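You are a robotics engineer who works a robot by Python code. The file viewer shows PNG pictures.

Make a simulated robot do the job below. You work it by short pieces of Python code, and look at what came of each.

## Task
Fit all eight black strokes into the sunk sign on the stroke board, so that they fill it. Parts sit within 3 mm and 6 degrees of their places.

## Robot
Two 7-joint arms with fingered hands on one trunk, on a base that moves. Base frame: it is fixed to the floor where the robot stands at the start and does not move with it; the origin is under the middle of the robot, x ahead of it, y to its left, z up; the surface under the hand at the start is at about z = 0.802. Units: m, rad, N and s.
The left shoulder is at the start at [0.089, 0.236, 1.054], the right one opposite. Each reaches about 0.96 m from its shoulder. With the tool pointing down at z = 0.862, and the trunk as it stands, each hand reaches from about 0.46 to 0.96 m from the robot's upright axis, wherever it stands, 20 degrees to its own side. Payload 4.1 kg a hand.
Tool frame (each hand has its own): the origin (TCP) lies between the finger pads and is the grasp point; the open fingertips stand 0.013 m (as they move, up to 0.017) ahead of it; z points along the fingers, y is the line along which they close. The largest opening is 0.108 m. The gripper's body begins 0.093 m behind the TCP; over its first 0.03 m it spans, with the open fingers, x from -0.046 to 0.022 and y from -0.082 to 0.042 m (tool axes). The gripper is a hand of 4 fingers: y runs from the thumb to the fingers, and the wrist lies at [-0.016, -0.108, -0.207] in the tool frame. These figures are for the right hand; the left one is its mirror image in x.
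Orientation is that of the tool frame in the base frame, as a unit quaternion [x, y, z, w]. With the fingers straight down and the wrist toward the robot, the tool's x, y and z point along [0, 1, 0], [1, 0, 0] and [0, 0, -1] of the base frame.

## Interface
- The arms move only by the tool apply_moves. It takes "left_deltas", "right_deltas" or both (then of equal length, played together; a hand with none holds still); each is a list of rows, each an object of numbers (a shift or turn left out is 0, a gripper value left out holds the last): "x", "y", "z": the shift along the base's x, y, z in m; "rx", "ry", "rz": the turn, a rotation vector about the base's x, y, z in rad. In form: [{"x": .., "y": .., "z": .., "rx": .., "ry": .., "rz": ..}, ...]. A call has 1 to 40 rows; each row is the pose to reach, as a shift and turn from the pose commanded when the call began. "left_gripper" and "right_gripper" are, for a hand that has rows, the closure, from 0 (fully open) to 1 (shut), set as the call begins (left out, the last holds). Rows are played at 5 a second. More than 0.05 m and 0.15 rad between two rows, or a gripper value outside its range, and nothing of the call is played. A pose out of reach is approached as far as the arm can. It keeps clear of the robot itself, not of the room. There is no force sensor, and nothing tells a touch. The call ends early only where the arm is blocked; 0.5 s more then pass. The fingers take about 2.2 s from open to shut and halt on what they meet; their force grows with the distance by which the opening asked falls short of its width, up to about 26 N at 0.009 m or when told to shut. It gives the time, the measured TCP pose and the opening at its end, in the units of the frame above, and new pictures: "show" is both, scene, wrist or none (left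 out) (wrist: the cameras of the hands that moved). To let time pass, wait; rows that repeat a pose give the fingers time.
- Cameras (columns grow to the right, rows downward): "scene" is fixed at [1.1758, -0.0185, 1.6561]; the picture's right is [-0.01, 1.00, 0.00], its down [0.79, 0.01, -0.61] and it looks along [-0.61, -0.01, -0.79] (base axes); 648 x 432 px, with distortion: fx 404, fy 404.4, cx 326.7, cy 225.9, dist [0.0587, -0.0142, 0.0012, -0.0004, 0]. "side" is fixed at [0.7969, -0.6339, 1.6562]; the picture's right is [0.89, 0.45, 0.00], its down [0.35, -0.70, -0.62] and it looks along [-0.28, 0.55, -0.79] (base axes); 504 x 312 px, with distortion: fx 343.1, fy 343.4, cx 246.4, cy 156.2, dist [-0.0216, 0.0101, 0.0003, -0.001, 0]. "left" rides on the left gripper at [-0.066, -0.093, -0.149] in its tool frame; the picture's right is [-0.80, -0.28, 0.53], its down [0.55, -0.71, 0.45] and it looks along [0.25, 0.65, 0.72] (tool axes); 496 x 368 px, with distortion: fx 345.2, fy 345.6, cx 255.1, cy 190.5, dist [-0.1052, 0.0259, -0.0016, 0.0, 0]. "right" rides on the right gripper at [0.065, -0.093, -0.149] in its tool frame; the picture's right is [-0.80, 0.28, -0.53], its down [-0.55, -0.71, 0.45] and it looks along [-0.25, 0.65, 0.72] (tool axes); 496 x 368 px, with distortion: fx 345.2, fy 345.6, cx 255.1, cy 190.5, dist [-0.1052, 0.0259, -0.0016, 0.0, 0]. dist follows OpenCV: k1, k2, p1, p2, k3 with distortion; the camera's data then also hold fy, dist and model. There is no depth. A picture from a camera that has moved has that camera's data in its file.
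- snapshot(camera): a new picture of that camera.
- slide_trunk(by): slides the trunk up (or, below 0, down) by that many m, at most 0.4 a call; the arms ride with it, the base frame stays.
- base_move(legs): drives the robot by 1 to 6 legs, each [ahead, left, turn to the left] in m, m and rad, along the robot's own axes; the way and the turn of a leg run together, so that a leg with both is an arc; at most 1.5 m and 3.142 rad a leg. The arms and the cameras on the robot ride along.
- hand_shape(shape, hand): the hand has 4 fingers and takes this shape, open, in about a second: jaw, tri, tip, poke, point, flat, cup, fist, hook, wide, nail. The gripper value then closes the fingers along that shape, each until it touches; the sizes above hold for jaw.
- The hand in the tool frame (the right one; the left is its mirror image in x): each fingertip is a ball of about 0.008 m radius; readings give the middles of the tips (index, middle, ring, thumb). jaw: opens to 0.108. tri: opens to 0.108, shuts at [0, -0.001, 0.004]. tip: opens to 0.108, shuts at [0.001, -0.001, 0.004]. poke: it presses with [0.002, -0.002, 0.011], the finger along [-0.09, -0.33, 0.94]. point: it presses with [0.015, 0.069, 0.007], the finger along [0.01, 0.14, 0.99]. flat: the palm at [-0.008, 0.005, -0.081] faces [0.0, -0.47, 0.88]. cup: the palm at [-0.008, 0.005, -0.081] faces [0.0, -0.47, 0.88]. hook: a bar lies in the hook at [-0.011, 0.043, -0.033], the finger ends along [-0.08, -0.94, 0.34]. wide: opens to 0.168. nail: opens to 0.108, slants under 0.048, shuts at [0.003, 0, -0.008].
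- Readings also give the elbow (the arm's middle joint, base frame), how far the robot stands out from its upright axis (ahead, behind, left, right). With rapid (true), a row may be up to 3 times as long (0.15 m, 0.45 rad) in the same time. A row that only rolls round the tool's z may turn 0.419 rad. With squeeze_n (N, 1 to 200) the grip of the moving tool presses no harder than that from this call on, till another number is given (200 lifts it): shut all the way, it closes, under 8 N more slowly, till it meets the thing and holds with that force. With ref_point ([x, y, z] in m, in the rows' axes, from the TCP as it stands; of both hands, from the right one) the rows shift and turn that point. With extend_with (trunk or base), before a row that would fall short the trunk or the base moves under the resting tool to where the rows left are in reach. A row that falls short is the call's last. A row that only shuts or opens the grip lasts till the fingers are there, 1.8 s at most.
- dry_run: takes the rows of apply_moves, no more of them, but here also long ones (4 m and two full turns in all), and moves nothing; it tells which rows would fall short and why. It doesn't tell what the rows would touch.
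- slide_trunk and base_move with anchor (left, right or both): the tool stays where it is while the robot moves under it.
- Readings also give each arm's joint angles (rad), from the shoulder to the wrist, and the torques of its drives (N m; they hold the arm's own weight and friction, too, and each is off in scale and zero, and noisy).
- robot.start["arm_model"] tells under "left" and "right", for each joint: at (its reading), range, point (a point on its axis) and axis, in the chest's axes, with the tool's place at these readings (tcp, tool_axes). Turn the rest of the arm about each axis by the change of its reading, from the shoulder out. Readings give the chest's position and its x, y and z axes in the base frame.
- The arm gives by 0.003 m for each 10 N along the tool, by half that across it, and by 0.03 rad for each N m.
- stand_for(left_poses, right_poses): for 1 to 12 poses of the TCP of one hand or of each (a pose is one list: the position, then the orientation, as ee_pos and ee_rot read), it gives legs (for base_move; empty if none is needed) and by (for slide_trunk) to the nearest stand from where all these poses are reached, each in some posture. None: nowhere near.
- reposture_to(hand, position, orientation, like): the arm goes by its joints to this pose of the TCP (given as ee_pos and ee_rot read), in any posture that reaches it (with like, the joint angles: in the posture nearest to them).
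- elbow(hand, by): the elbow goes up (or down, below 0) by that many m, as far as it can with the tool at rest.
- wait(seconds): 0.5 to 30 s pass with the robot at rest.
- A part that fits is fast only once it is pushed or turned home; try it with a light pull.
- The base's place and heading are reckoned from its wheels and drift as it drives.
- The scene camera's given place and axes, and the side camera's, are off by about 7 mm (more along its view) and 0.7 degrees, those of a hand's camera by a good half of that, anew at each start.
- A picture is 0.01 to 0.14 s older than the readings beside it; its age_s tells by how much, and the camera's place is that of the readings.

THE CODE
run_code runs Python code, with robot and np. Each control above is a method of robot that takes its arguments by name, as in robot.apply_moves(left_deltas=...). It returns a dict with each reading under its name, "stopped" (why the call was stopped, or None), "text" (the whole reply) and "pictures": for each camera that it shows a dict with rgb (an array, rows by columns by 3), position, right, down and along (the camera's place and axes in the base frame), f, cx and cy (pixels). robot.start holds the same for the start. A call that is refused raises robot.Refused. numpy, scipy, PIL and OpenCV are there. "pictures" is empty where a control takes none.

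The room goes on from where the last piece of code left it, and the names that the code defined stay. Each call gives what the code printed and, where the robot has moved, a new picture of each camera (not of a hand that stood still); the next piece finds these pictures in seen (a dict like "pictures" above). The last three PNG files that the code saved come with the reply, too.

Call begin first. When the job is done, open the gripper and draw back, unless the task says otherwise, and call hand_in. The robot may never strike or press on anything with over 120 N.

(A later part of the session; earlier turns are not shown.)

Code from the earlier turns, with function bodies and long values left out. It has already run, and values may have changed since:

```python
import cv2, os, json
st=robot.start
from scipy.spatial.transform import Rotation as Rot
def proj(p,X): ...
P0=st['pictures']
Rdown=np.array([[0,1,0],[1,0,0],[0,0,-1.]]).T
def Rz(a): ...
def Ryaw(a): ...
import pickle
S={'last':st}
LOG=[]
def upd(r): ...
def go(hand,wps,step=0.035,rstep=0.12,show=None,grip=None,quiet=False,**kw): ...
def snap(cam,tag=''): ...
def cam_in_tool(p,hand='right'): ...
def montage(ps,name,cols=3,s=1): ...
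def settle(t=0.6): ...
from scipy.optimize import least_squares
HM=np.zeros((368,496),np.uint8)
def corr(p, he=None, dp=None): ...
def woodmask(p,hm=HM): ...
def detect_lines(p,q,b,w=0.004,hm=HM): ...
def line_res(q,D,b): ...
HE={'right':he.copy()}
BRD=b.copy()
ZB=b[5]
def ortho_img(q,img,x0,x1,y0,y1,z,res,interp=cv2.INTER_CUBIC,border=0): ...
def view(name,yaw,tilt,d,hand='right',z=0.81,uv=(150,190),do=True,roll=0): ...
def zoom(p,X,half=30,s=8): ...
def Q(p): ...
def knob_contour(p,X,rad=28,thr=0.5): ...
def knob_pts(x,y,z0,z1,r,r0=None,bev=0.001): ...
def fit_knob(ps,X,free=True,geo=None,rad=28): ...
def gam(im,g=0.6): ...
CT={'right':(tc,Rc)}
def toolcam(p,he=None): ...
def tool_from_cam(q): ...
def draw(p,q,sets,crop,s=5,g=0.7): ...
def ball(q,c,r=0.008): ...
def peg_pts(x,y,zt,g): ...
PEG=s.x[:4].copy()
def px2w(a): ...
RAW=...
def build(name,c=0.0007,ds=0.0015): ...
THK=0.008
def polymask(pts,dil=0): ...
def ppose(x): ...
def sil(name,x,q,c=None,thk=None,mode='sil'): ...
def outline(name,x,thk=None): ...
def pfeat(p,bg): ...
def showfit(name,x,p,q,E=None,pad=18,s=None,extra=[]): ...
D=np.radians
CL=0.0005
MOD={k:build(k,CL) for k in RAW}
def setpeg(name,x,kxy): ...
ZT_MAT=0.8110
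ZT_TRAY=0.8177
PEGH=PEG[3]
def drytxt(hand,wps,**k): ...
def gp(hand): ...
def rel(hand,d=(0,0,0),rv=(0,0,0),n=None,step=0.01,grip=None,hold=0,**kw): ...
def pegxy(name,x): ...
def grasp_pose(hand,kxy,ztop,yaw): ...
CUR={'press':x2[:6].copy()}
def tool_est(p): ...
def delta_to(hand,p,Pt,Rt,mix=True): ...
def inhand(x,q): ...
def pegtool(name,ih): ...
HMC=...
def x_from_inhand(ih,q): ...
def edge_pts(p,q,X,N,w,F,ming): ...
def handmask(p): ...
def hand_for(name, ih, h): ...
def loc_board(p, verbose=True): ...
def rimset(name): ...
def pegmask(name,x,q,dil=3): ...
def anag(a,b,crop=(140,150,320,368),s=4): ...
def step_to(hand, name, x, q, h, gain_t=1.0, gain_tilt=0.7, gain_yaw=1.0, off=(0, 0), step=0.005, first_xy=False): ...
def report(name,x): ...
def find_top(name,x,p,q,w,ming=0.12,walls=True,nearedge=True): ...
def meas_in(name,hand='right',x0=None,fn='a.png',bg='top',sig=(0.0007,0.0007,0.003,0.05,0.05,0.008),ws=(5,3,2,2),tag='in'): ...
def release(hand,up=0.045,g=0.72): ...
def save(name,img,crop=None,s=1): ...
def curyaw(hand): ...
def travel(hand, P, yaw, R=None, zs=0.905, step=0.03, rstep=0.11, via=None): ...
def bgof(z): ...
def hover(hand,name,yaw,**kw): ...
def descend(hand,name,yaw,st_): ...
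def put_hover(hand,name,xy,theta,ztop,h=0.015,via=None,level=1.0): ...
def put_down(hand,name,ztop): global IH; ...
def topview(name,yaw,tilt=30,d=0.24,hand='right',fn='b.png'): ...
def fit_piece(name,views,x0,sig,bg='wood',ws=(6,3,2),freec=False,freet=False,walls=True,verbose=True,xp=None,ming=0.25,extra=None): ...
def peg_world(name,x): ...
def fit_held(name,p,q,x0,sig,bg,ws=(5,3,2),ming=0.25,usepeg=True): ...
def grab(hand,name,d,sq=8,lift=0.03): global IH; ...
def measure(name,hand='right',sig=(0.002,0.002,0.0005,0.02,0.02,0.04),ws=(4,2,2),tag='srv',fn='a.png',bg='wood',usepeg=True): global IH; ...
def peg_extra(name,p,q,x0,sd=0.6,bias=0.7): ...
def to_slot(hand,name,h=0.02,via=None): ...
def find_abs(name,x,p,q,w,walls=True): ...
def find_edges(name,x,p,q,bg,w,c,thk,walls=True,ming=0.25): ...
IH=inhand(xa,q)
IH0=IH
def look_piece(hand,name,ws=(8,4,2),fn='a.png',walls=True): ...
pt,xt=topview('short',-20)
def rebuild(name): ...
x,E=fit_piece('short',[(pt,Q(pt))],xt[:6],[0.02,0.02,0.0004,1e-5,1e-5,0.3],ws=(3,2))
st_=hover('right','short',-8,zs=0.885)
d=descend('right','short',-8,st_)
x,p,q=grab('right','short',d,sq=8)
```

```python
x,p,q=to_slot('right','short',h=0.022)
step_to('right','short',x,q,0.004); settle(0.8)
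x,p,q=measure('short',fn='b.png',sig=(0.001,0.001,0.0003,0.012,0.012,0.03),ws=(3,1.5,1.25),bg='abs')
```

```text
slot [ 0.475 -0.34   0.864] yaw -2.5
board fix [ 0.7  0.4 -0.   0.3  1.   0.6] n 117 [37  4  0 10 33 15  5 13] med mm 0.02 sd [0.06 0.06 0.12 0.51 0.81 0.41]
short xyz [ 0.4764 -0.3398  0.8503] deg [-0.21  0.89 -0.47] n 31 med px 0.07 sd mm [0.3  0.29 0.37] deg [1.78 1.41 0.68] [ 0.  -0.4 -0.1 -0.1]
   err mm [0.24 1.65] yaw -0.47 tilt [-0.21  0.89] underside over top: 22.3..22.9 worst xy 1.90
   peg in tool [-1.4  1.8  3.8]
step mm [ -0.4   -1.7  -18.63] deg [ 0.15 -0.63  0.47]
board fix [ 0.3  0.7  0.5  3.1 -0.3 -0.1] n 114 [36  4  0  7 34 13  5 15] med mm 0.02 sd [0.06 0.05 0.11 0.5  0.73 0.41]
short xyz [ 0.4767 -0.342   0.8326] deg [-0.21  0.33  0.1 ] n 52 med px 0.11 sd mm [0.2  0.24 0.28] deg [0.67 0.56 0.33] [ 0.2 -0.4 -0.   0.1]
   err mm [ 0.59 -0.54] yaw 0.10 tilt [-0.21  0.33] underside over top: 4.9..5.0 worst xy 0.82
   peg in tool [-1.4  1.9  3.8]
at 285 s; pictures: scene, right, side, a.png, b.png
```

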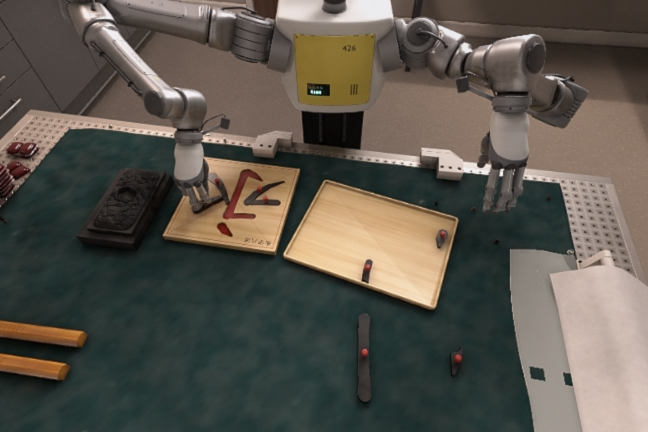

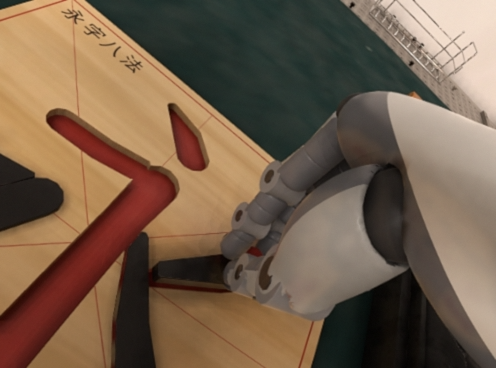

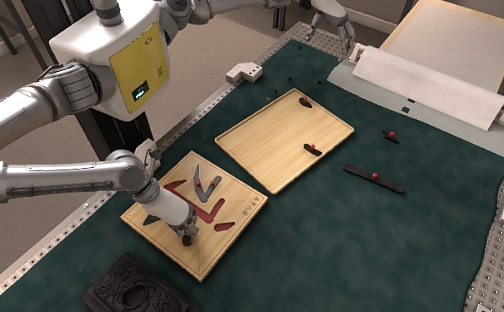

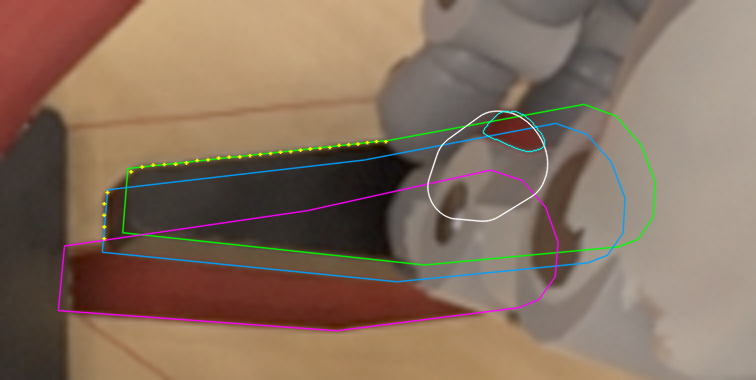

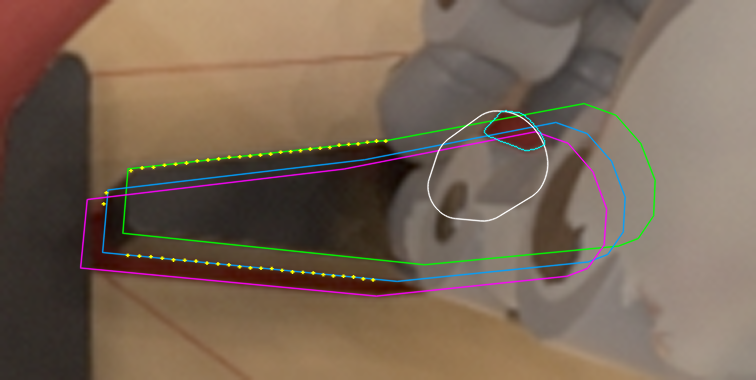

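```python
def worst(name,x):
    M=MOD[name]; a,bm=outline(name,x[:6]); return np.linalg.norm(bm[:,:2]-(M['poly']+M['cen']),axis=1).max()
def refine(hand,name,x,q,h=0.0028,tol=0.0004,n=3,bg='abs'):
    for i in range(n):
        step_to(hand,name,x,q,h,gain_tilt=0.3,gain_t=0.9); settle(0.6)
        x,p,q=measure(name,hand,fn='b.png',sig=(0.001,0.001,0.0003,0.008,0.008,0.02),ws=(2,1.5,1.25),bg=bg)
        if worst(name,x)<tol: break
    return x,p,q
def enter(hand,name,x,q,h=-0.002):
    global IH0
    IH0=IH; h0=x[2]-THK-ZB
    step_to(hand,name,x,q,min(h0,0.0015),gain_tilt=0.0,gain_t=0.7,gain_yaw=0.7); rel(hand,[0,0,h-min(h0,0.0015)],n=4); settle(0.6)
    return chk(hand,name)
def chk(hand,name,fn='a.png'):
    p=snap(hand,'in'); q=loc_board(p,False); x0=x_from_inhand(IH0,q); print('if unmoved in the grip:'); report(name,x0)
    x,E,sets=fit_held(name,p,q,x0,(0.001,0.001,0.001,0.04,0.04,0.02),'far',(4,2,2)); report(name,x)
    print('   tool',np.round(tool_from_cam(q)[0],4),S['last'][hand+'_fingertips'])
    im=showfit(name,x0,p,q,E[0],pad=25,extra=[rimset(name)])
    a,bm=outline(name,x0[:6]); uv=proj(q,np.r_[a,bm]); lo=np.maximum(np.floor(uv.min(0)-25).astype(int),-20); hi=np.minimum(np.ceil(uv.max(0)+25).astype(int),[516,388])
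    montage([im,draw(p,q,[],np.r_[lo,hi],max(2,min(9,int(900/max(hi-lo)))),0.5)],fn,cols=2)
    return x,p,q
x,p,q=refine('right','short',x,q)
x,p,q=enter('right','short',x,q)
```

```text
step mm [-0.55  0.47 -2.14] deg [ 0.06 -0.1  -0.1 ]
board fix [0.  1.3 0.9 1.3 0.5 0.9] n 112 [35  4  0  6 33 13  6 15] med mm 0.02 sd [0.06 0.05 0.11 0.5  0.72 0.42]
short xyz [ 0.4757 -0.3417  0.8307] deg [-0.21  0.29 -0.  ] n 30 med px 0.09 sd mm [0.25 0.25 0.29] deg [0.45 0.44 0.32] [ 0.2 -0.3  0.1  0.4]
   err mm [-0.47 -0.2 ] yaw -0.00 tilt [-0.21  0.29] underside over top: 2.9..3.1 worst xy 0.56
   peg in tool [-1.6  1.9  3.8]
step mm [ 0.41  0.17 -0.19] deg [ 0.06 -0.09  0.  ]
board fix [-0.4 -0.1  0.9  0.4 -0.3  1.5] n 114 [36  4  0  7 33 13  7 14] med mm 0.02 sd [0.06 0.05 0.11 0.49 0.72 0.41]
short xyz [ 0.4763 -0.3413  0.8302] deg [ 0.08  0.16 -0.02] n 50 med px 0.09 sd mm [0.21 0.26 0.28] deg [0.45 0.41 0.28] [ 0.1 -0.4 -0.   0.2]
   err mm [0.2 0.2] yaw -0.02 tilt [0.08 0.16] underside over top: 2.3..2.6 worst xy 0.30
   peg in tool [-1.6  1.8  3.8]
step mm [-0.14 -0.14 -0.96] deg [-0.   -0.    0.02]
if unmoved in the grip:
   err mm [-0.27  0.83] yaw -0.03 tilt [0.13 0.2 ] underside over top: -1.5..-1.2 worst xy 0.91
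short xyz [ 0.4758 -0.3405  0.8262] deg [ 1.33  1.05 -1.2 ] n 26 med px 0.07 sd mm [0.56 0.48 0.79] deg [1.78 1.56 0.66] [ 0.3 -0.4  0.   0.2]
   err mm [-0.32  0.95] yaw -1.20 tilt [1.33 1.05] underside over top: -2.6..-0.1 worst xy 1.72
   tool [ 0.4742 -0.3399  0.8407] [[0.0088, 0.004, 0.0037], [-0.0092, 0.0106, 0.0042], [-0.0266, -0.0048, -0.0707], [0.0014, -0.0087, 0.0028]]
at 292 s; pictures: scene, right, side, b.png, a.png
```

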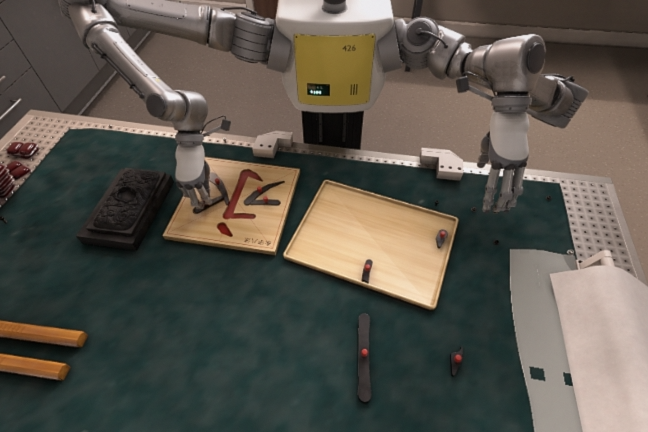

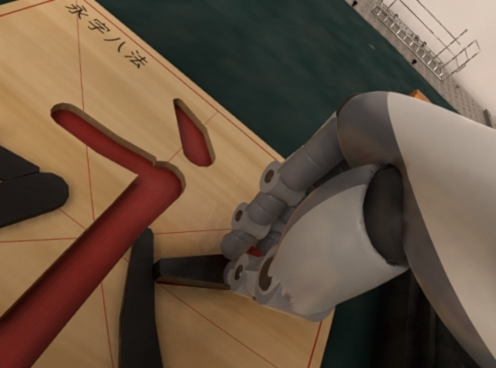

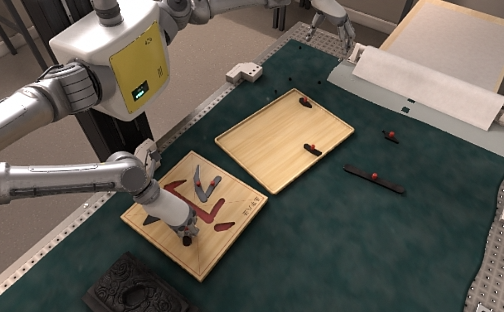

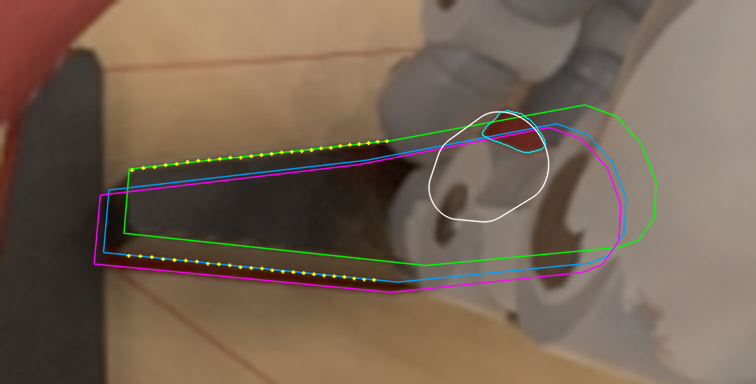

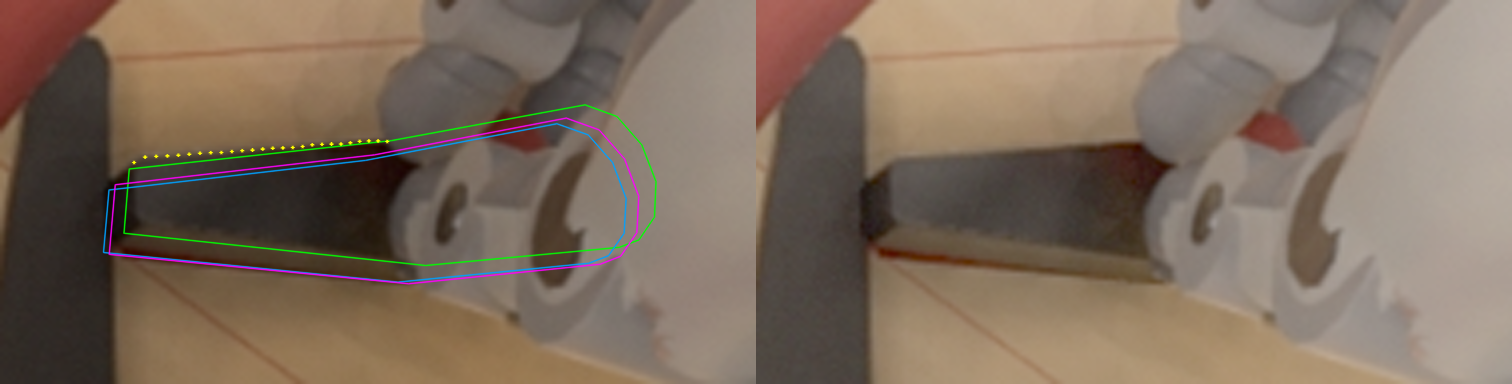

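```python
rel('right',[0.0005,-0.0011,0],n=3); settle(0.6)
x,p,q=chk('right','short')
```

```text
if unmoved in the grip:
   err mm [ 0.32 -0.69] yaw -0.03 tilt [0.06 0.15] underside over top: -2.2..-1.9 worst xy 0.75
short xyz [ 0.4764 -0.3421  0.8256] deg [ 0.32  0.47 -0.38] n 26 med px 0.07 sd mm [0.56 0.48 0.79] deg [1.78 1.56 0.65] [ 0.2 -0.3 -0.1  0.2]
   err mm [ 0.3  -0.61] yaw -0.38 tilt [0.32 0.47] underside over top: -2.5..-1.7 worst xy 0.74
   tool [ 0.4748 -0.3414  0.84  ] [[0.0088, 0.004, 0.0037], [-0.0088, 0.0116, 0.0045], [-0.0266, -0.0048, -0.0707], [0.0014, -0.0087, 0.0028]]
at 293 s; pictures: scene, side, a.png
```

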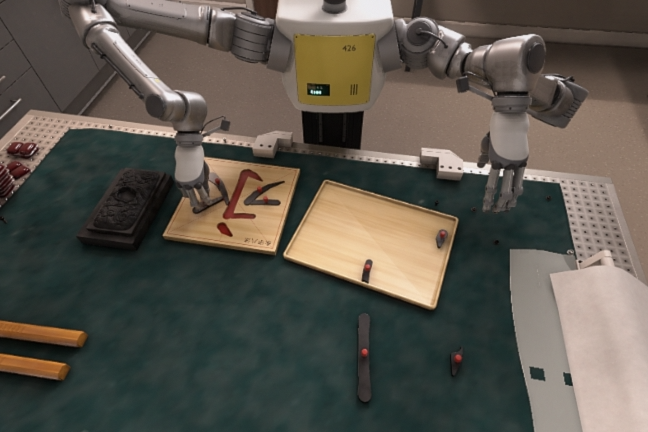

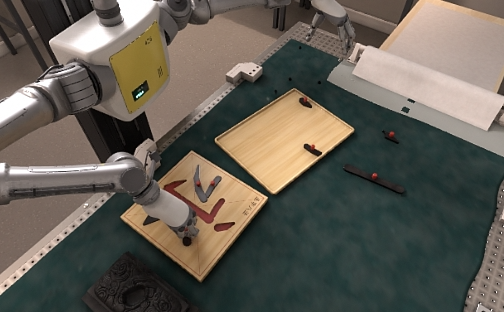

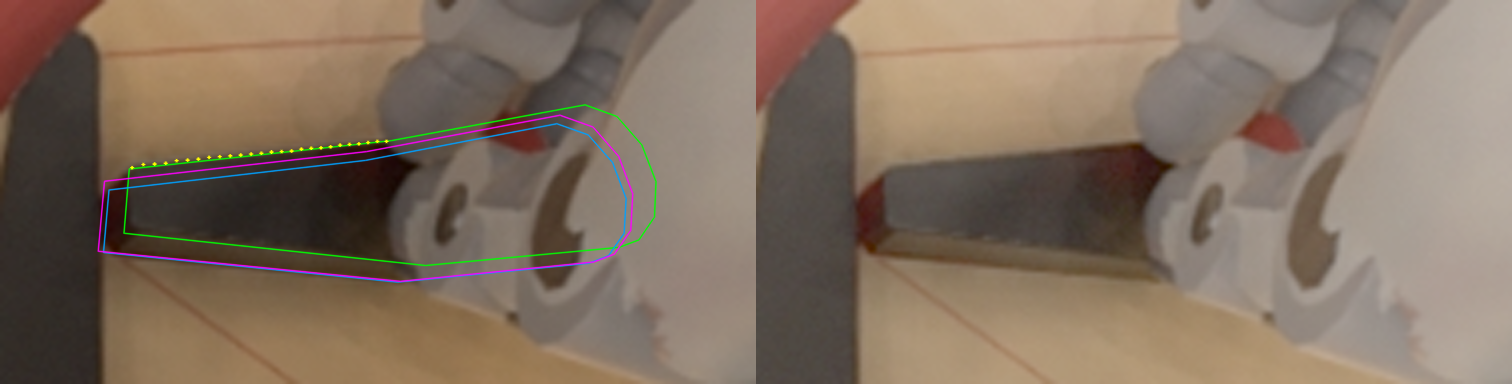

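```python
rel('right',[-0.0001,0.0001,-0.0042],n=5); settle(0.6)
x,p,q=chk('right','short')
```

```text
if unmoved in the grip:
   err mm [ 0.07 -0.91] yaw -0.03 tilt [0.04 0.12] underside over top: -5.5..-5.3 worst xy 0.91
short xyz [ 0.4761 -0.3425  0.8223] deg [ 0.27 -0.18 -0.02] n 26 med px 0.09 sd mm [0.56 0.48 0.79] deg [1.8  1.57 0.63] [ 0.2 -0.  -0.2  0.1]
   err mm [-0.   -1.03] yaw -0.02 tilt [ 0.27 -0.18] underside over top: -5.5..-5.2 worst xy 1.00
   tool [ 0.4745 -0.3416  0.8367] [[0.0088, 0.004, 0.0037], [-0.0088, 0.0105, 0.0043], [-0.0266, -0.0048, -0.0707], [0.0009, -0.0096, 0.0023]]
at 296 s; pictures: scene, right, side, a.png
```

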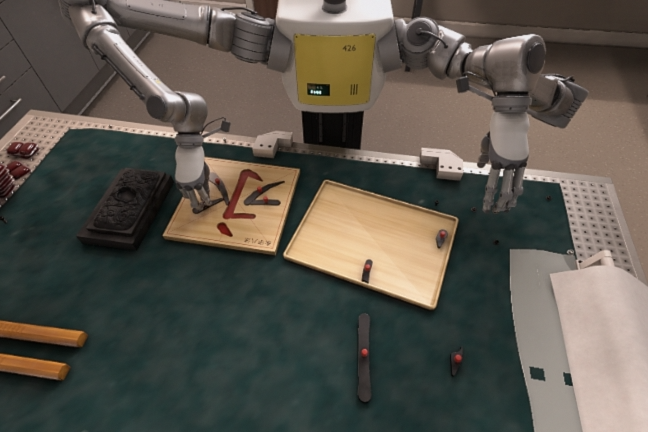

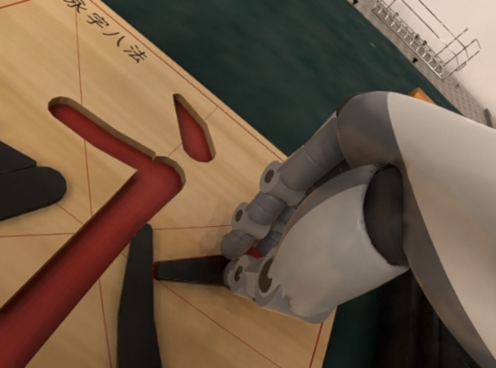

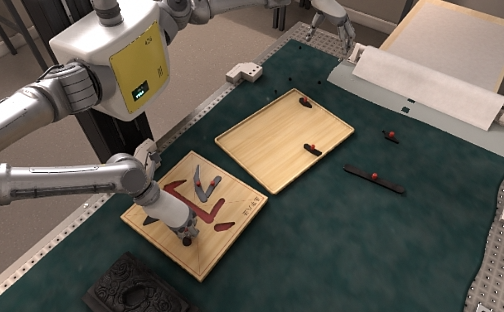

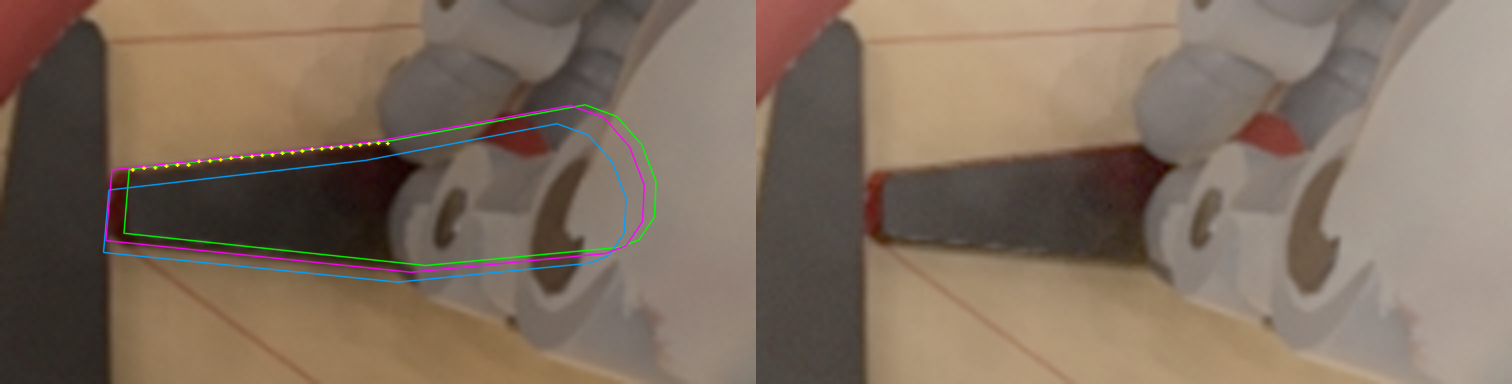

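```python
rel('right',[-0.0001,0.0005,-0.001],n=2); settle(0.5)
release('right',0.07)
x,p,q=meas_in('short',x0=np.r_[MOD['short']['cen'],0.8217,0,0,0],ws=(3,2,2))
```

```text
open 0.0313 [[0.0088, 0.023, 0.0039], [-0.0087, 0.023, 0.0045], [-0.0277, -0.0066, -0.0597], [-0.0017, -0.0226, 0.0036]]
short xyz [ 0.4762 -0.3422  0.8225] deg [0.05 0.92 0.13] n 39 med px 0.14 sd mm [0.56 0.31 1.84] deg [2.21 2.46 0.35] 
   err mm [ 0.02 -0.7 ] yaw 0.13 tilt [0.05 0.92] underside over top: -5.6..-4.7 worst xy 0.78
   tool [ 0.4748 -0.3417  0.9053] yaw -2.26 [[0.0088, 0.023, 0.0039], [-0.0087, 0.023, 0.0045], [-0.0277, -0.0066, -0.0597], [-0.0017, -0.0226, 0.0036]]
at 302 s; pictures: scene, right, side, a.png
```

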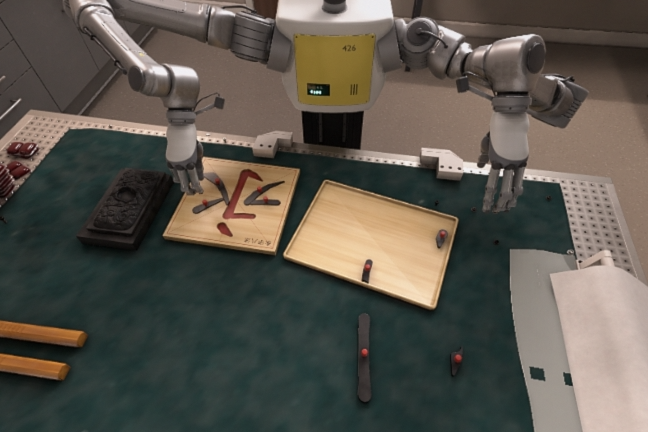

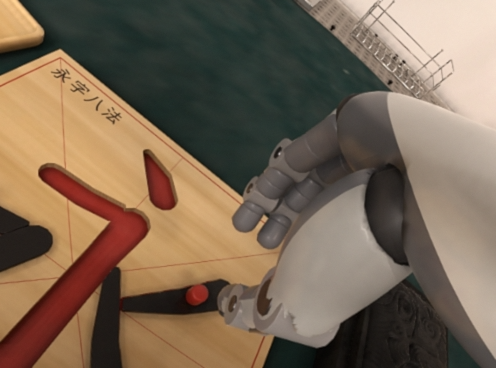

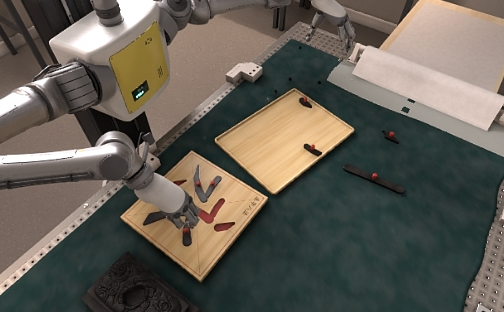

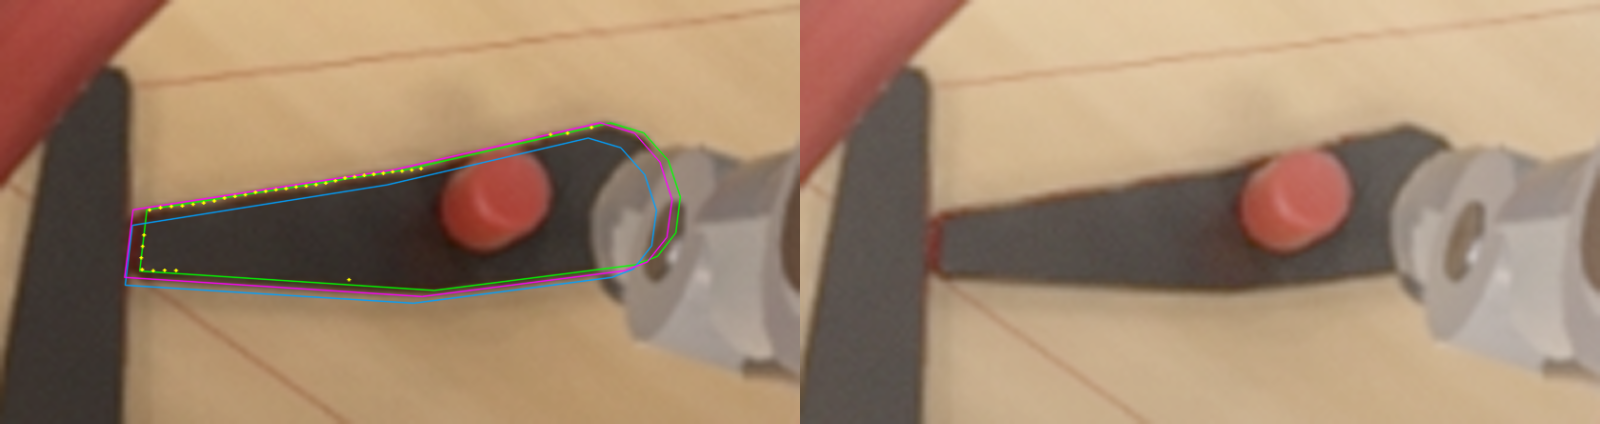

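```python
pickle.dump((LOG,HE,BRD,MOD,CUR),open('log.pkl','wb'))
go('right',[((0.48,-0.35,0.98),None),((0.55,-0.48,1.03),Ryaw(-20))])
r=upd(robot.hand_shape(shape='tri',hand='left'))
Ml=np.diag([-1,1,1.])
pl0=dict(P0['left']); pl0['rd']=st; pl0['cam']='left'
CT['left']=cam_in_tool(pl0,'left'); print(CT['left']); HE['left']=np.zeros(6)
def lookat(T,d,yaw,tilt=0,roll=0,uv=None,hand='right'):
    uv=uv or ((150,190) if hand=='right' else (360,190)); tc_,Rc_=CT[hand]
    R=Rz(yaw)@Rot.from_euler('y',tilt,degrees=True).as_matrix()@Rot.from_euler('x',roll,degrees=True).as_matrix()@Rdown
    v=np.array([(uv[0]-255.1)/345.2,(uv[1]-190.5)/345.6,1]); v/=np.linalg.norm(v)
    dirn=R@Rc_@v; C=np.array(T)-d*dirn
    return C-R@tc_,R,dirn
for TT,yaw,tilt,d in [((0.50,-0.22,0.82),-40,0,0.36),((0.50,-0.22,0.82),-10,10,0.33),((0.47,-0.22,0.82),-65,5,0.34),((0.50,-0.20,0.82),20,20,0.32)]:
    P,R,dn=lookat(TT,d,yaw,tilt,hand='left'); print(np.round(P,3),drytxt('left',[(P,R)]))
```

```text
go right at [ 0.5507 -0.4816  1.0322] yaw -19.8 err mm [-0.7  1.6 -2.2] deg [ 0.    0.   -0.21] w 0.0313 stopped None
(array([-0.0636    , -0.09412254, -0.14923434]), array([[-0.7985    ,  0.5483    ,  0.2486    ],
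       [-0.28209675, -0.70573324,  0.64983446],
       [ 0.53180014,  0.44879821,  0.71826459]]))
[ 0.463 -0.108  0.974] every row is in reach
[ 0.451 -0.148  0.961] every row is in reach
[ 0.493 -0.124  0.964] every row is in reach
[ 0.448 -0.153  0.96 ] every row is in reach
at 305 s; pictures: scene, right, side
```

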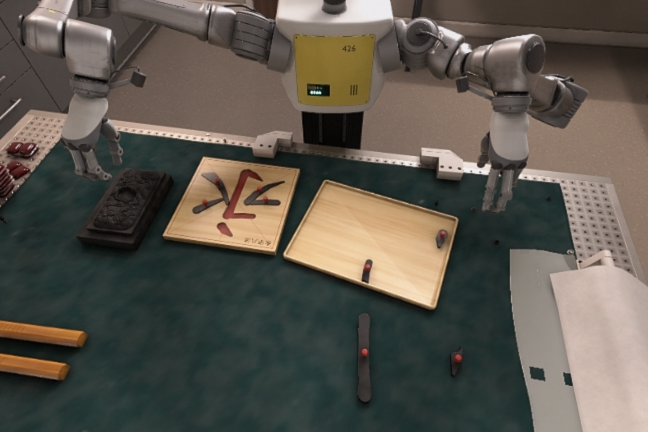

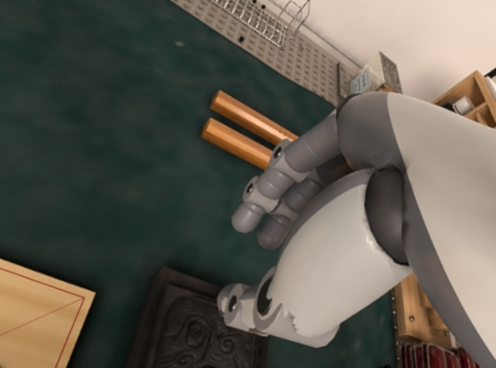

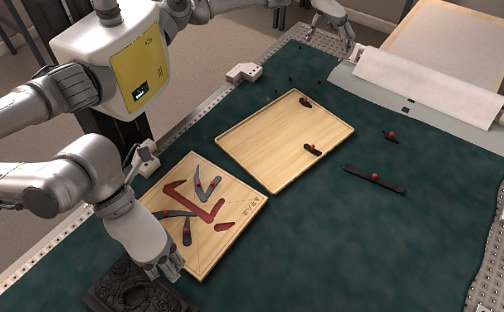

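```python
VL=[]
go('left',[((0.56,0.15,1.0),Ryaw(-10))],grip=0.72)
for TT,yaw,tilt,d in [((0.50,-0.22,0.82),-10,10,0.33),((0.50,-0.22,0.82),-40,0,0.36),((0.47,-0.22,0.82),-65,5,0.34),((0.50,-0.20,0.82),20,20,0.32)]:
    P,R,dn=lookat(TT,d,yaw,tilt,hand='left'); t=drytxt('left',[(P,R)])
    if not t.startswith('every'): print(t); continue
    r=go('left',[(P,R)],step=0.03); settle(); VL.append(snap('left','board'))
A=[cam_in_tool(p,'left') for p in VL]+[CT['left']]
CT['left']=(np.mean([a[0] for a in A],0),Rot.from_matrix(np.array([a[1] for a in A])).mean().as_matrix()); print(CT['left'][0])
hl=np.zeros(6); dl=np.zeros((len(VL),6))
for w in (0.007,0.004,0.002):
    Ds=[detect_lines(p,corr(p,hl,dp),BRD,w,handmask(p)) for p,dp in zip(VL,dl)]
    def f(x):
        h=x[:6]; d=x[6:].reshape(-1,6); r=[]
        for p,Dd,dd in zip(VL,Ds,d):
            e=line_res(corr(p,h,dd),Dd,BRD)/(w/10); r.append(np.sign(e)*np.sqrt(np.log1p(e*e)))
        return np.r_[np.concatenate(r),(d/np.r_[[0.0007]*3,[0.001]*3]).ravel(),h/np.r_[[0.004]*3,[0.007]*3]]
    s=least_squares(f,np.r_[hl,dl.ravel()],x_scale=0.001); hl=s.x[:6]; dl=s.x[6:].reshape(-1,6)
    print(np.round(hl*1e3,1),[(len(Dd),round(1e3*float(np.median(np.abs(line_res(corr(p,hl,dd),Dd,BRD)))),2)) for p,Dd,dd in zip(VL,Ds,dl)])
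print(np.round(dl*1e3,1)); HE['left']=hl
for p,dd in zip(VL,dl): p['dp']=dd
t=toolcam(VL[0]); ft=np.array(VL[0]['rd']['left_fingertips'])
montage([draw(VL[0],t,[(ball(t,ft[i]),(0,255,0),'l') for i in (0,1,3)],(0,0,496,368),1)]+VL[1:],'a.png',cols=2,s=1.5)
```

```text
go left at [0.5594 0.1522 0.9985] yaw -10.1 err mm [ 0.6 -2.2  1.5] deg [0.09 0.07 0.14] w 0.0276 stopped None
go left at [ 0.4496 -0.1506  0.9625] yaw -9.6 err mm [ 1.3  2.2 -1.4] deg [-0.53  0.03 -0.26] w 0.0291 stopped None
go left at [ 0.4642 -0.107   0.9732] yaw -40.5 err mm [-1.5 -1.   0.4] deg [0.11 0.3  0.46] w 0.0291 stopped None
go left at [ 0.4924 -0.1226  0.9649] yaw -64.7 err mm [ 1.  -1.  -0.8] deg [ 0.1  -0.15 -0.33] w 0.0291 stopped None
go left at [ 0.4483 -0.1531  0.9604] yaw 19.7 err mm [-0.6  0.1 -0.7] deg [0.07 0.09 0.3 ] w 0.0291 stopped None
[-0.06489467 -0.09355496 -0.14897555]
[ 2.8 -3.8  5.5  1.1  4.5  3.1] [(145, 0.03), (188, 0.04), (133, 0.05), (78, 0.09)]
[ 2.6 -3.7  5.5  1.3  4.8  3. ] [(152, 0.03), (201, 0.04), (189, 0.05), (121, 0.04)]
[ 2.6 -3.7  5.5  1.3  4.8  3. ] [(154, 0.03), (203, 0.04), (191, 0.05), (125, 0.03)]
[[ 0.7  0.2 -0.6  1.  -0.1 -0.3]
 [ 0.1  0.6 -0.4 -0.1  0.5  0.7]
 [-0.1 -0.3  0.4 -0.5  0.  -0.1]
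 [-0.  -0.8  0.4 -0.6 -0.  -0.3]]
at 318 s; pictures: scene, left, side, a.png
```

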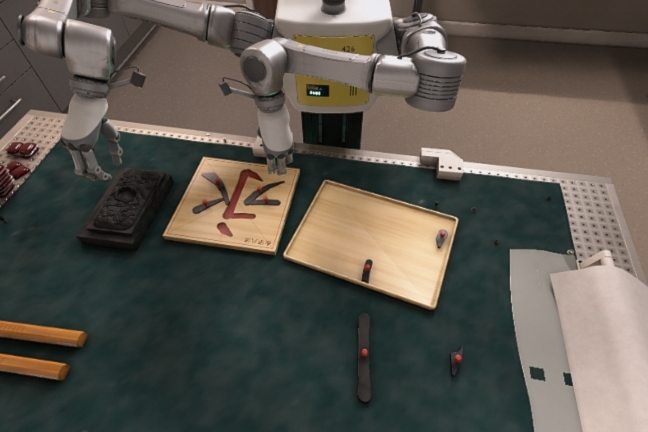

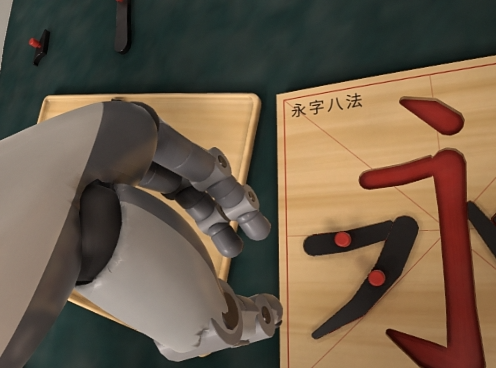

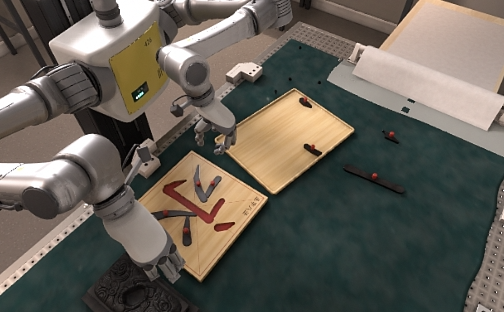

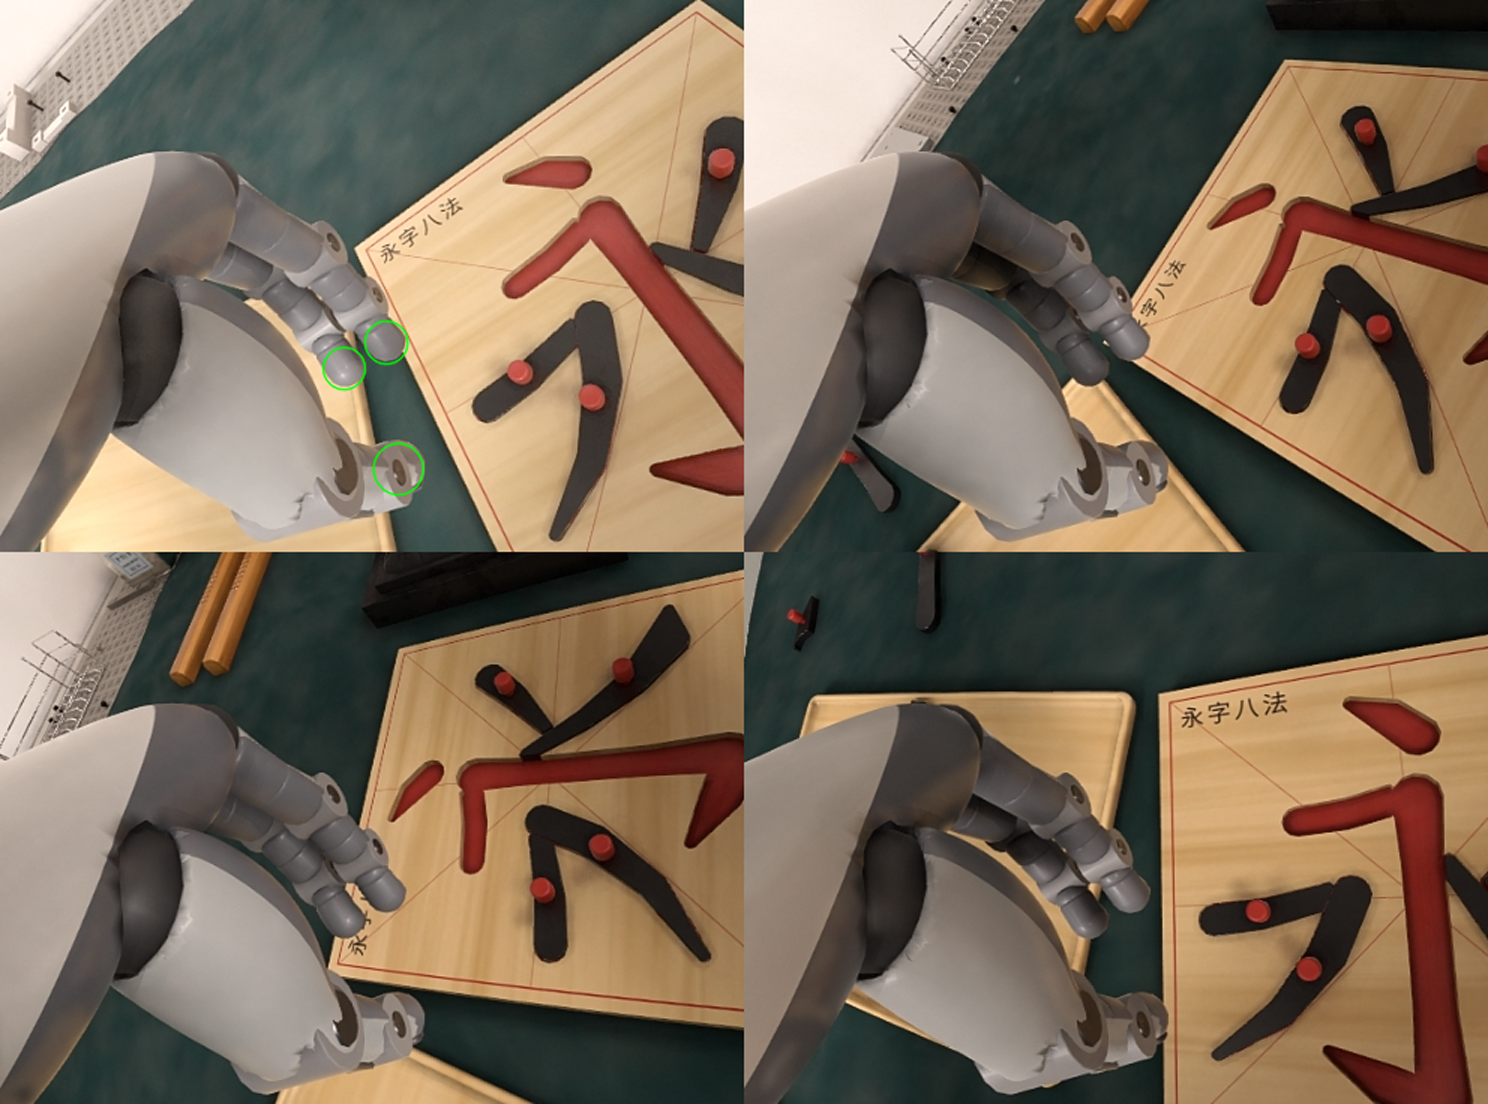

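```python
def handmask(p):
    if p['cam'] in('scene','side'): return np.zeros(p['rgb'].shape[:2],np.uint8)
    w=p['rd'][p['cam']+'_gripper_width']; m=HMC if w<0.02 else HM|HMC
    if p['cam']=='right': return m
    return cv2.warpAffine(m[:,::-1].copy(),np.array([[1,0,7.],[0,1,9]]),(496,368),borderMode=cv2.BORDER_REPLICATE)
print(np.round(CUR['vert'],4),np.degrees(CUR['vert'][5]),MOD['vert']['peg'])
for y in (-30,-15,0):
    Pg,Rg=grasp_pose('left',pegxy('vert',CUR['vert']),ZT_MAT,y)
    print(y,drytxt('left',[(np.r_[Pg[:2],0.905],Rg),(Pg,None),(np.r_[Pg[:2],0.905],Rg),((0.55,0.06,0.905),Ryaw(y+113)),((0.55,0.06,0.83),None)]))
st_=hover('left','vert',-15); print(S['last']['left_joint angles'])
```

```text
[ 0.8758  0.058   0.811  -0.     -0.      3.26  ] 186.78269151115612 [ 1.48179902e-04 -4.07799199e-05]
-30 every row is in reach
-15 every row is in reach
0 every row is in reach
vert xyz [0.8772 0.0583 0.811 ] deg [  0.    -0.   186.48] n 66 med px 0.59 sd mm [0.3  0.12 0.1 ] deg [0.   0.   0.16] [0.1 1.1]
   peg by outline [0.8771 0.0583] by head [0.877 0.058] rms 0.47 moved [1.4 0. ] 
[1.527, 0.508, -1.381, 1.03, 1.244, -0.951, 0.7]
at 324 s; pictures: scene, left, side, a.png
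```

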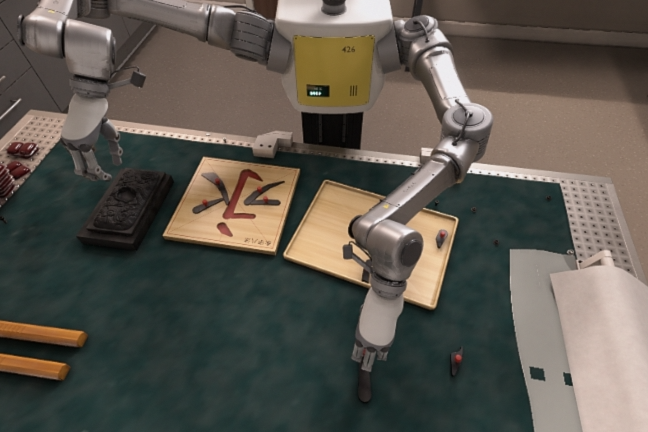

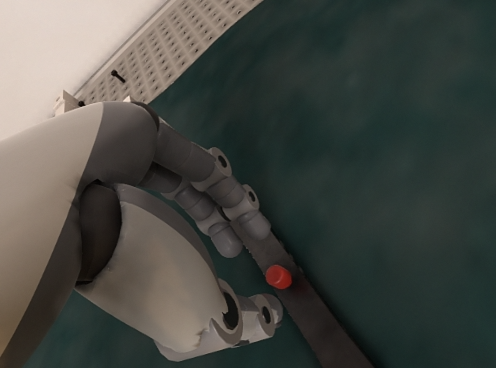

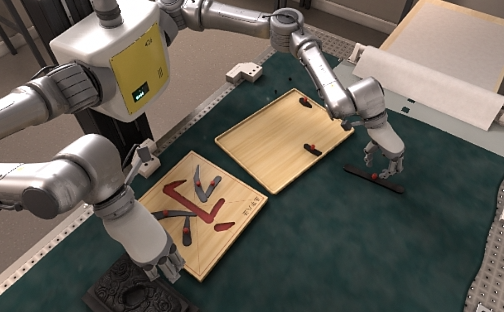

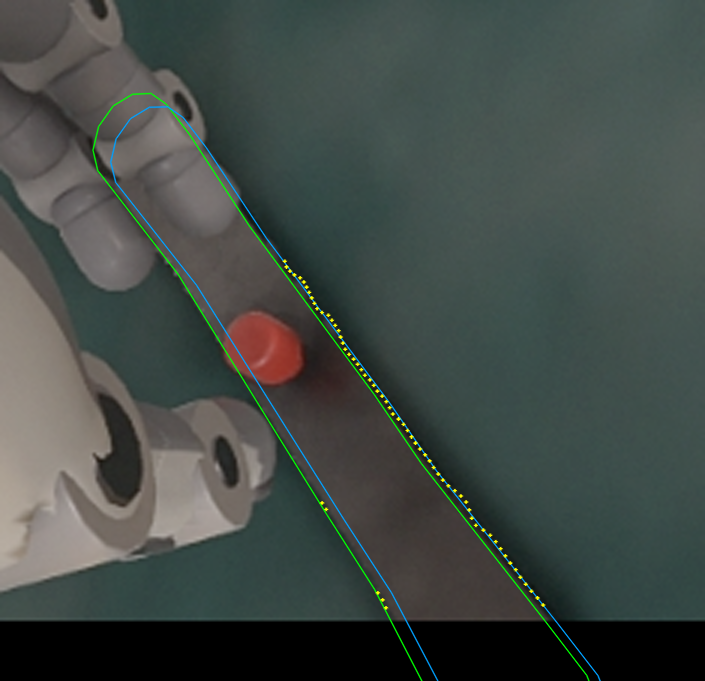

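```python
d=descend('left','vert',-15,st_)
assert np.linalg.norm(d)<0.003
x,p,q=grab('left','vert',d,sq=8)
```

```text
d [  2.5  -0.9 -30.2] [-0.03 -0.   -0.08]
vert xyz [0.8758 0.0585 0.811 ] deg [  0.    -0.   186.62] n 46 med px 0.84 sd mm [0.3  0.18 0.1 ] deg [0.   0.   0.22] [-0.  1.]
   peg by outline [0.8756 0.0585] by head [0.8756 0.0582] rms 0.85 moved [-1.4 -0.2] 
left [-0.6 -0.7 -0.1] [-0.14 -0.05 -0.06]
[[-0.009, 0.0051, 0.0042], [0.0106, 0.0092, 0.0048], [0.0266, -0.0067, -0.0688], [-0.0006, -0.0125, 0.0029]] 0.0025
vert xyz [0.8754 0.0605 0.811 ] deg [-2.6000e-01 -2.0000e-02  1.8939e+02] n 51 med px 0.55 sd mm [0.44 0.21 0.47] deg [0.99 0.97 0.34] [ 0.4 -0.  -0.1 -0.2]
peg in tool [1.9 1.4 3.9]
[[-0.0101, 0.0048, 0.0053], [0.0088, 0.0093, 0.0046], [0.0272, -0.005, -0.0699], [-0.0008, -0.0119, 0.0028]]
vert xyz [0.8753 0.0601 0.8403] deg [   0.23   -0.98 -171.63] n 51 med px 0.35 sd mm [0.48 0.22 0.47] deg [1.58 1.48 0.4 ] [ 0.1 -0.1 -0.2  0.1]
peg in tool [1.8 1.6 4. ]
at 332 s; pictures: scene, left, side, a.png
```

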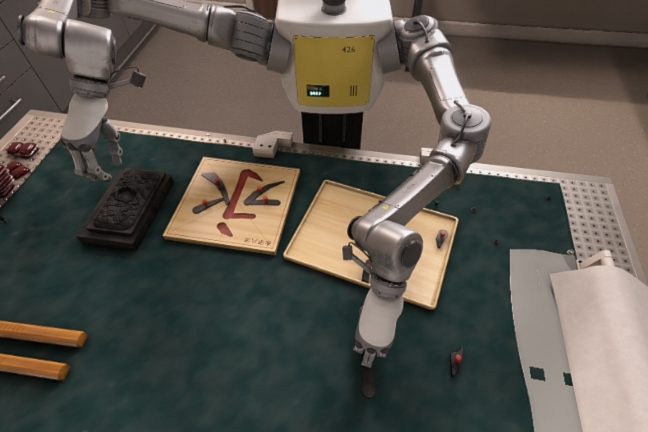

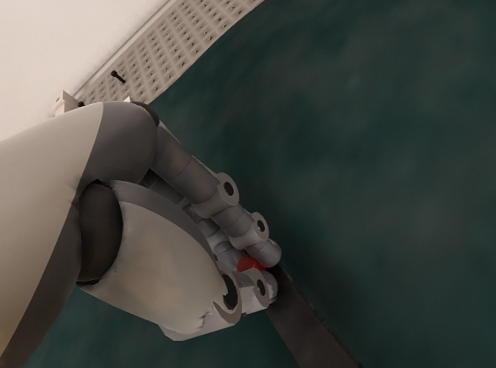

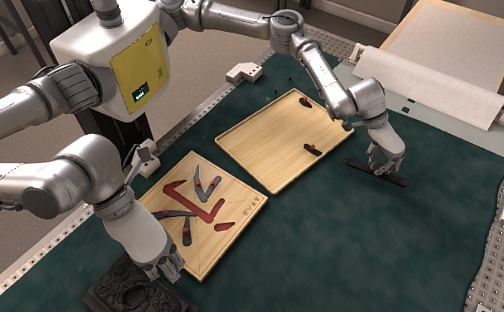

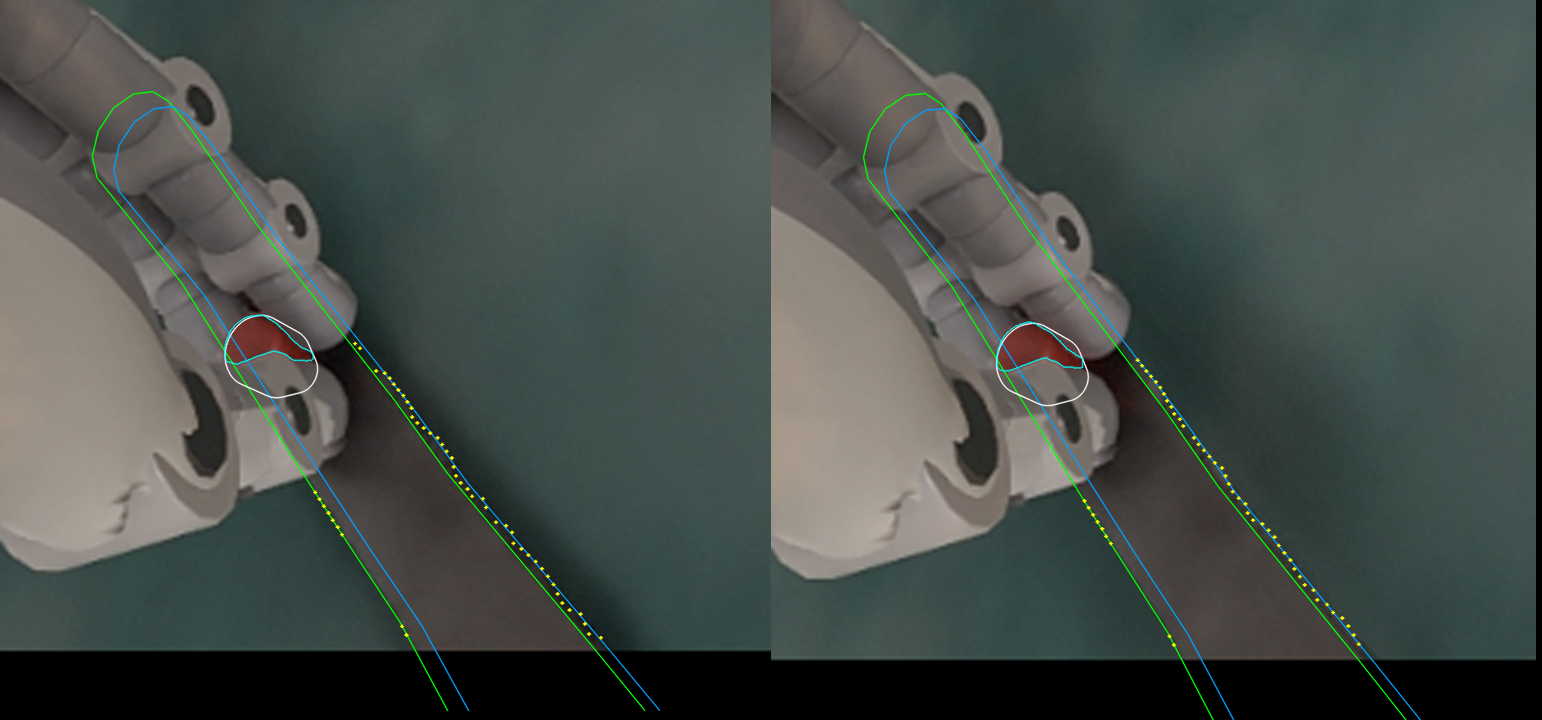

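```python
def put_down(hand,name,ztop):
    global IH
    p=snap(hand,'put'); q=Q(p); bg=bgof(ztop); mg=0.15 if bg=='mat' else 0.25
    x,E,sets=fit_held(name,p,q,x_from_inhand(IH,q),[0.003,0.003,0.0005,0.04,0.04,0.08],bg,(8,4,2),mg); IH=inhand(x,q)
    im=showfit(name,x,p,q,E[0],pad=30,extra=sets)
    dz=ztop-x[2]-0.0002; assert -0.03<dz<0
    rel(hand,[0,0,dz+0.003],step=0.005); rel(hand,[0,0,-0.003],n=3); settle(0.5)
    release(hand,0.035)
    CUR[name]=np.r_[x[:2],ztop,0,0,x[5]]
    x,p,q,k=look_piece(hand,name,fn=None)
    montage([im,showfit(name,x,p,q,None,pad=30)],'a.png',cols=2)
put_hover('left','vert',(0.55,0.06),-57,ZT_TRAY,level=0.0,h=0.02)
put_down('left','vert',ZT_TRAY)
```

```text
put at [0.552 0.058 0.852] yaw 99.7
vert xyz [0.5476 0.0651 0.8388] deg [  0.91   5.62 -51.37] n 52 med px 0.15 sd mm [0.41 0.44 0.49] deg [1.63 1.04 0.28] [-0.1 -0.8 -0.2  0.8]
open 0.0305 [[-0.0094, 0.0233, 0.0037], [0.0085, 0.0227, 0.0036], [0.0274, -0.0085, -0.0605], [0.0012, -0.0239, 0.0033]]
vert xyz [0.549  0.0627 0.8177] deg [ -0.     0.   -51.06] n 74 med px 0.39 sd mm [0.18 0.27 0.1 ] deg [0.   0.   0.15] [-1.7 -0.9]
   peg by outline [0.5491 0.0626] by head [0.5496 0.0629] rms 0.72 moved [ 1.9 -2.1]
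at 349 s; pictures: scene, left, side, a.png
```

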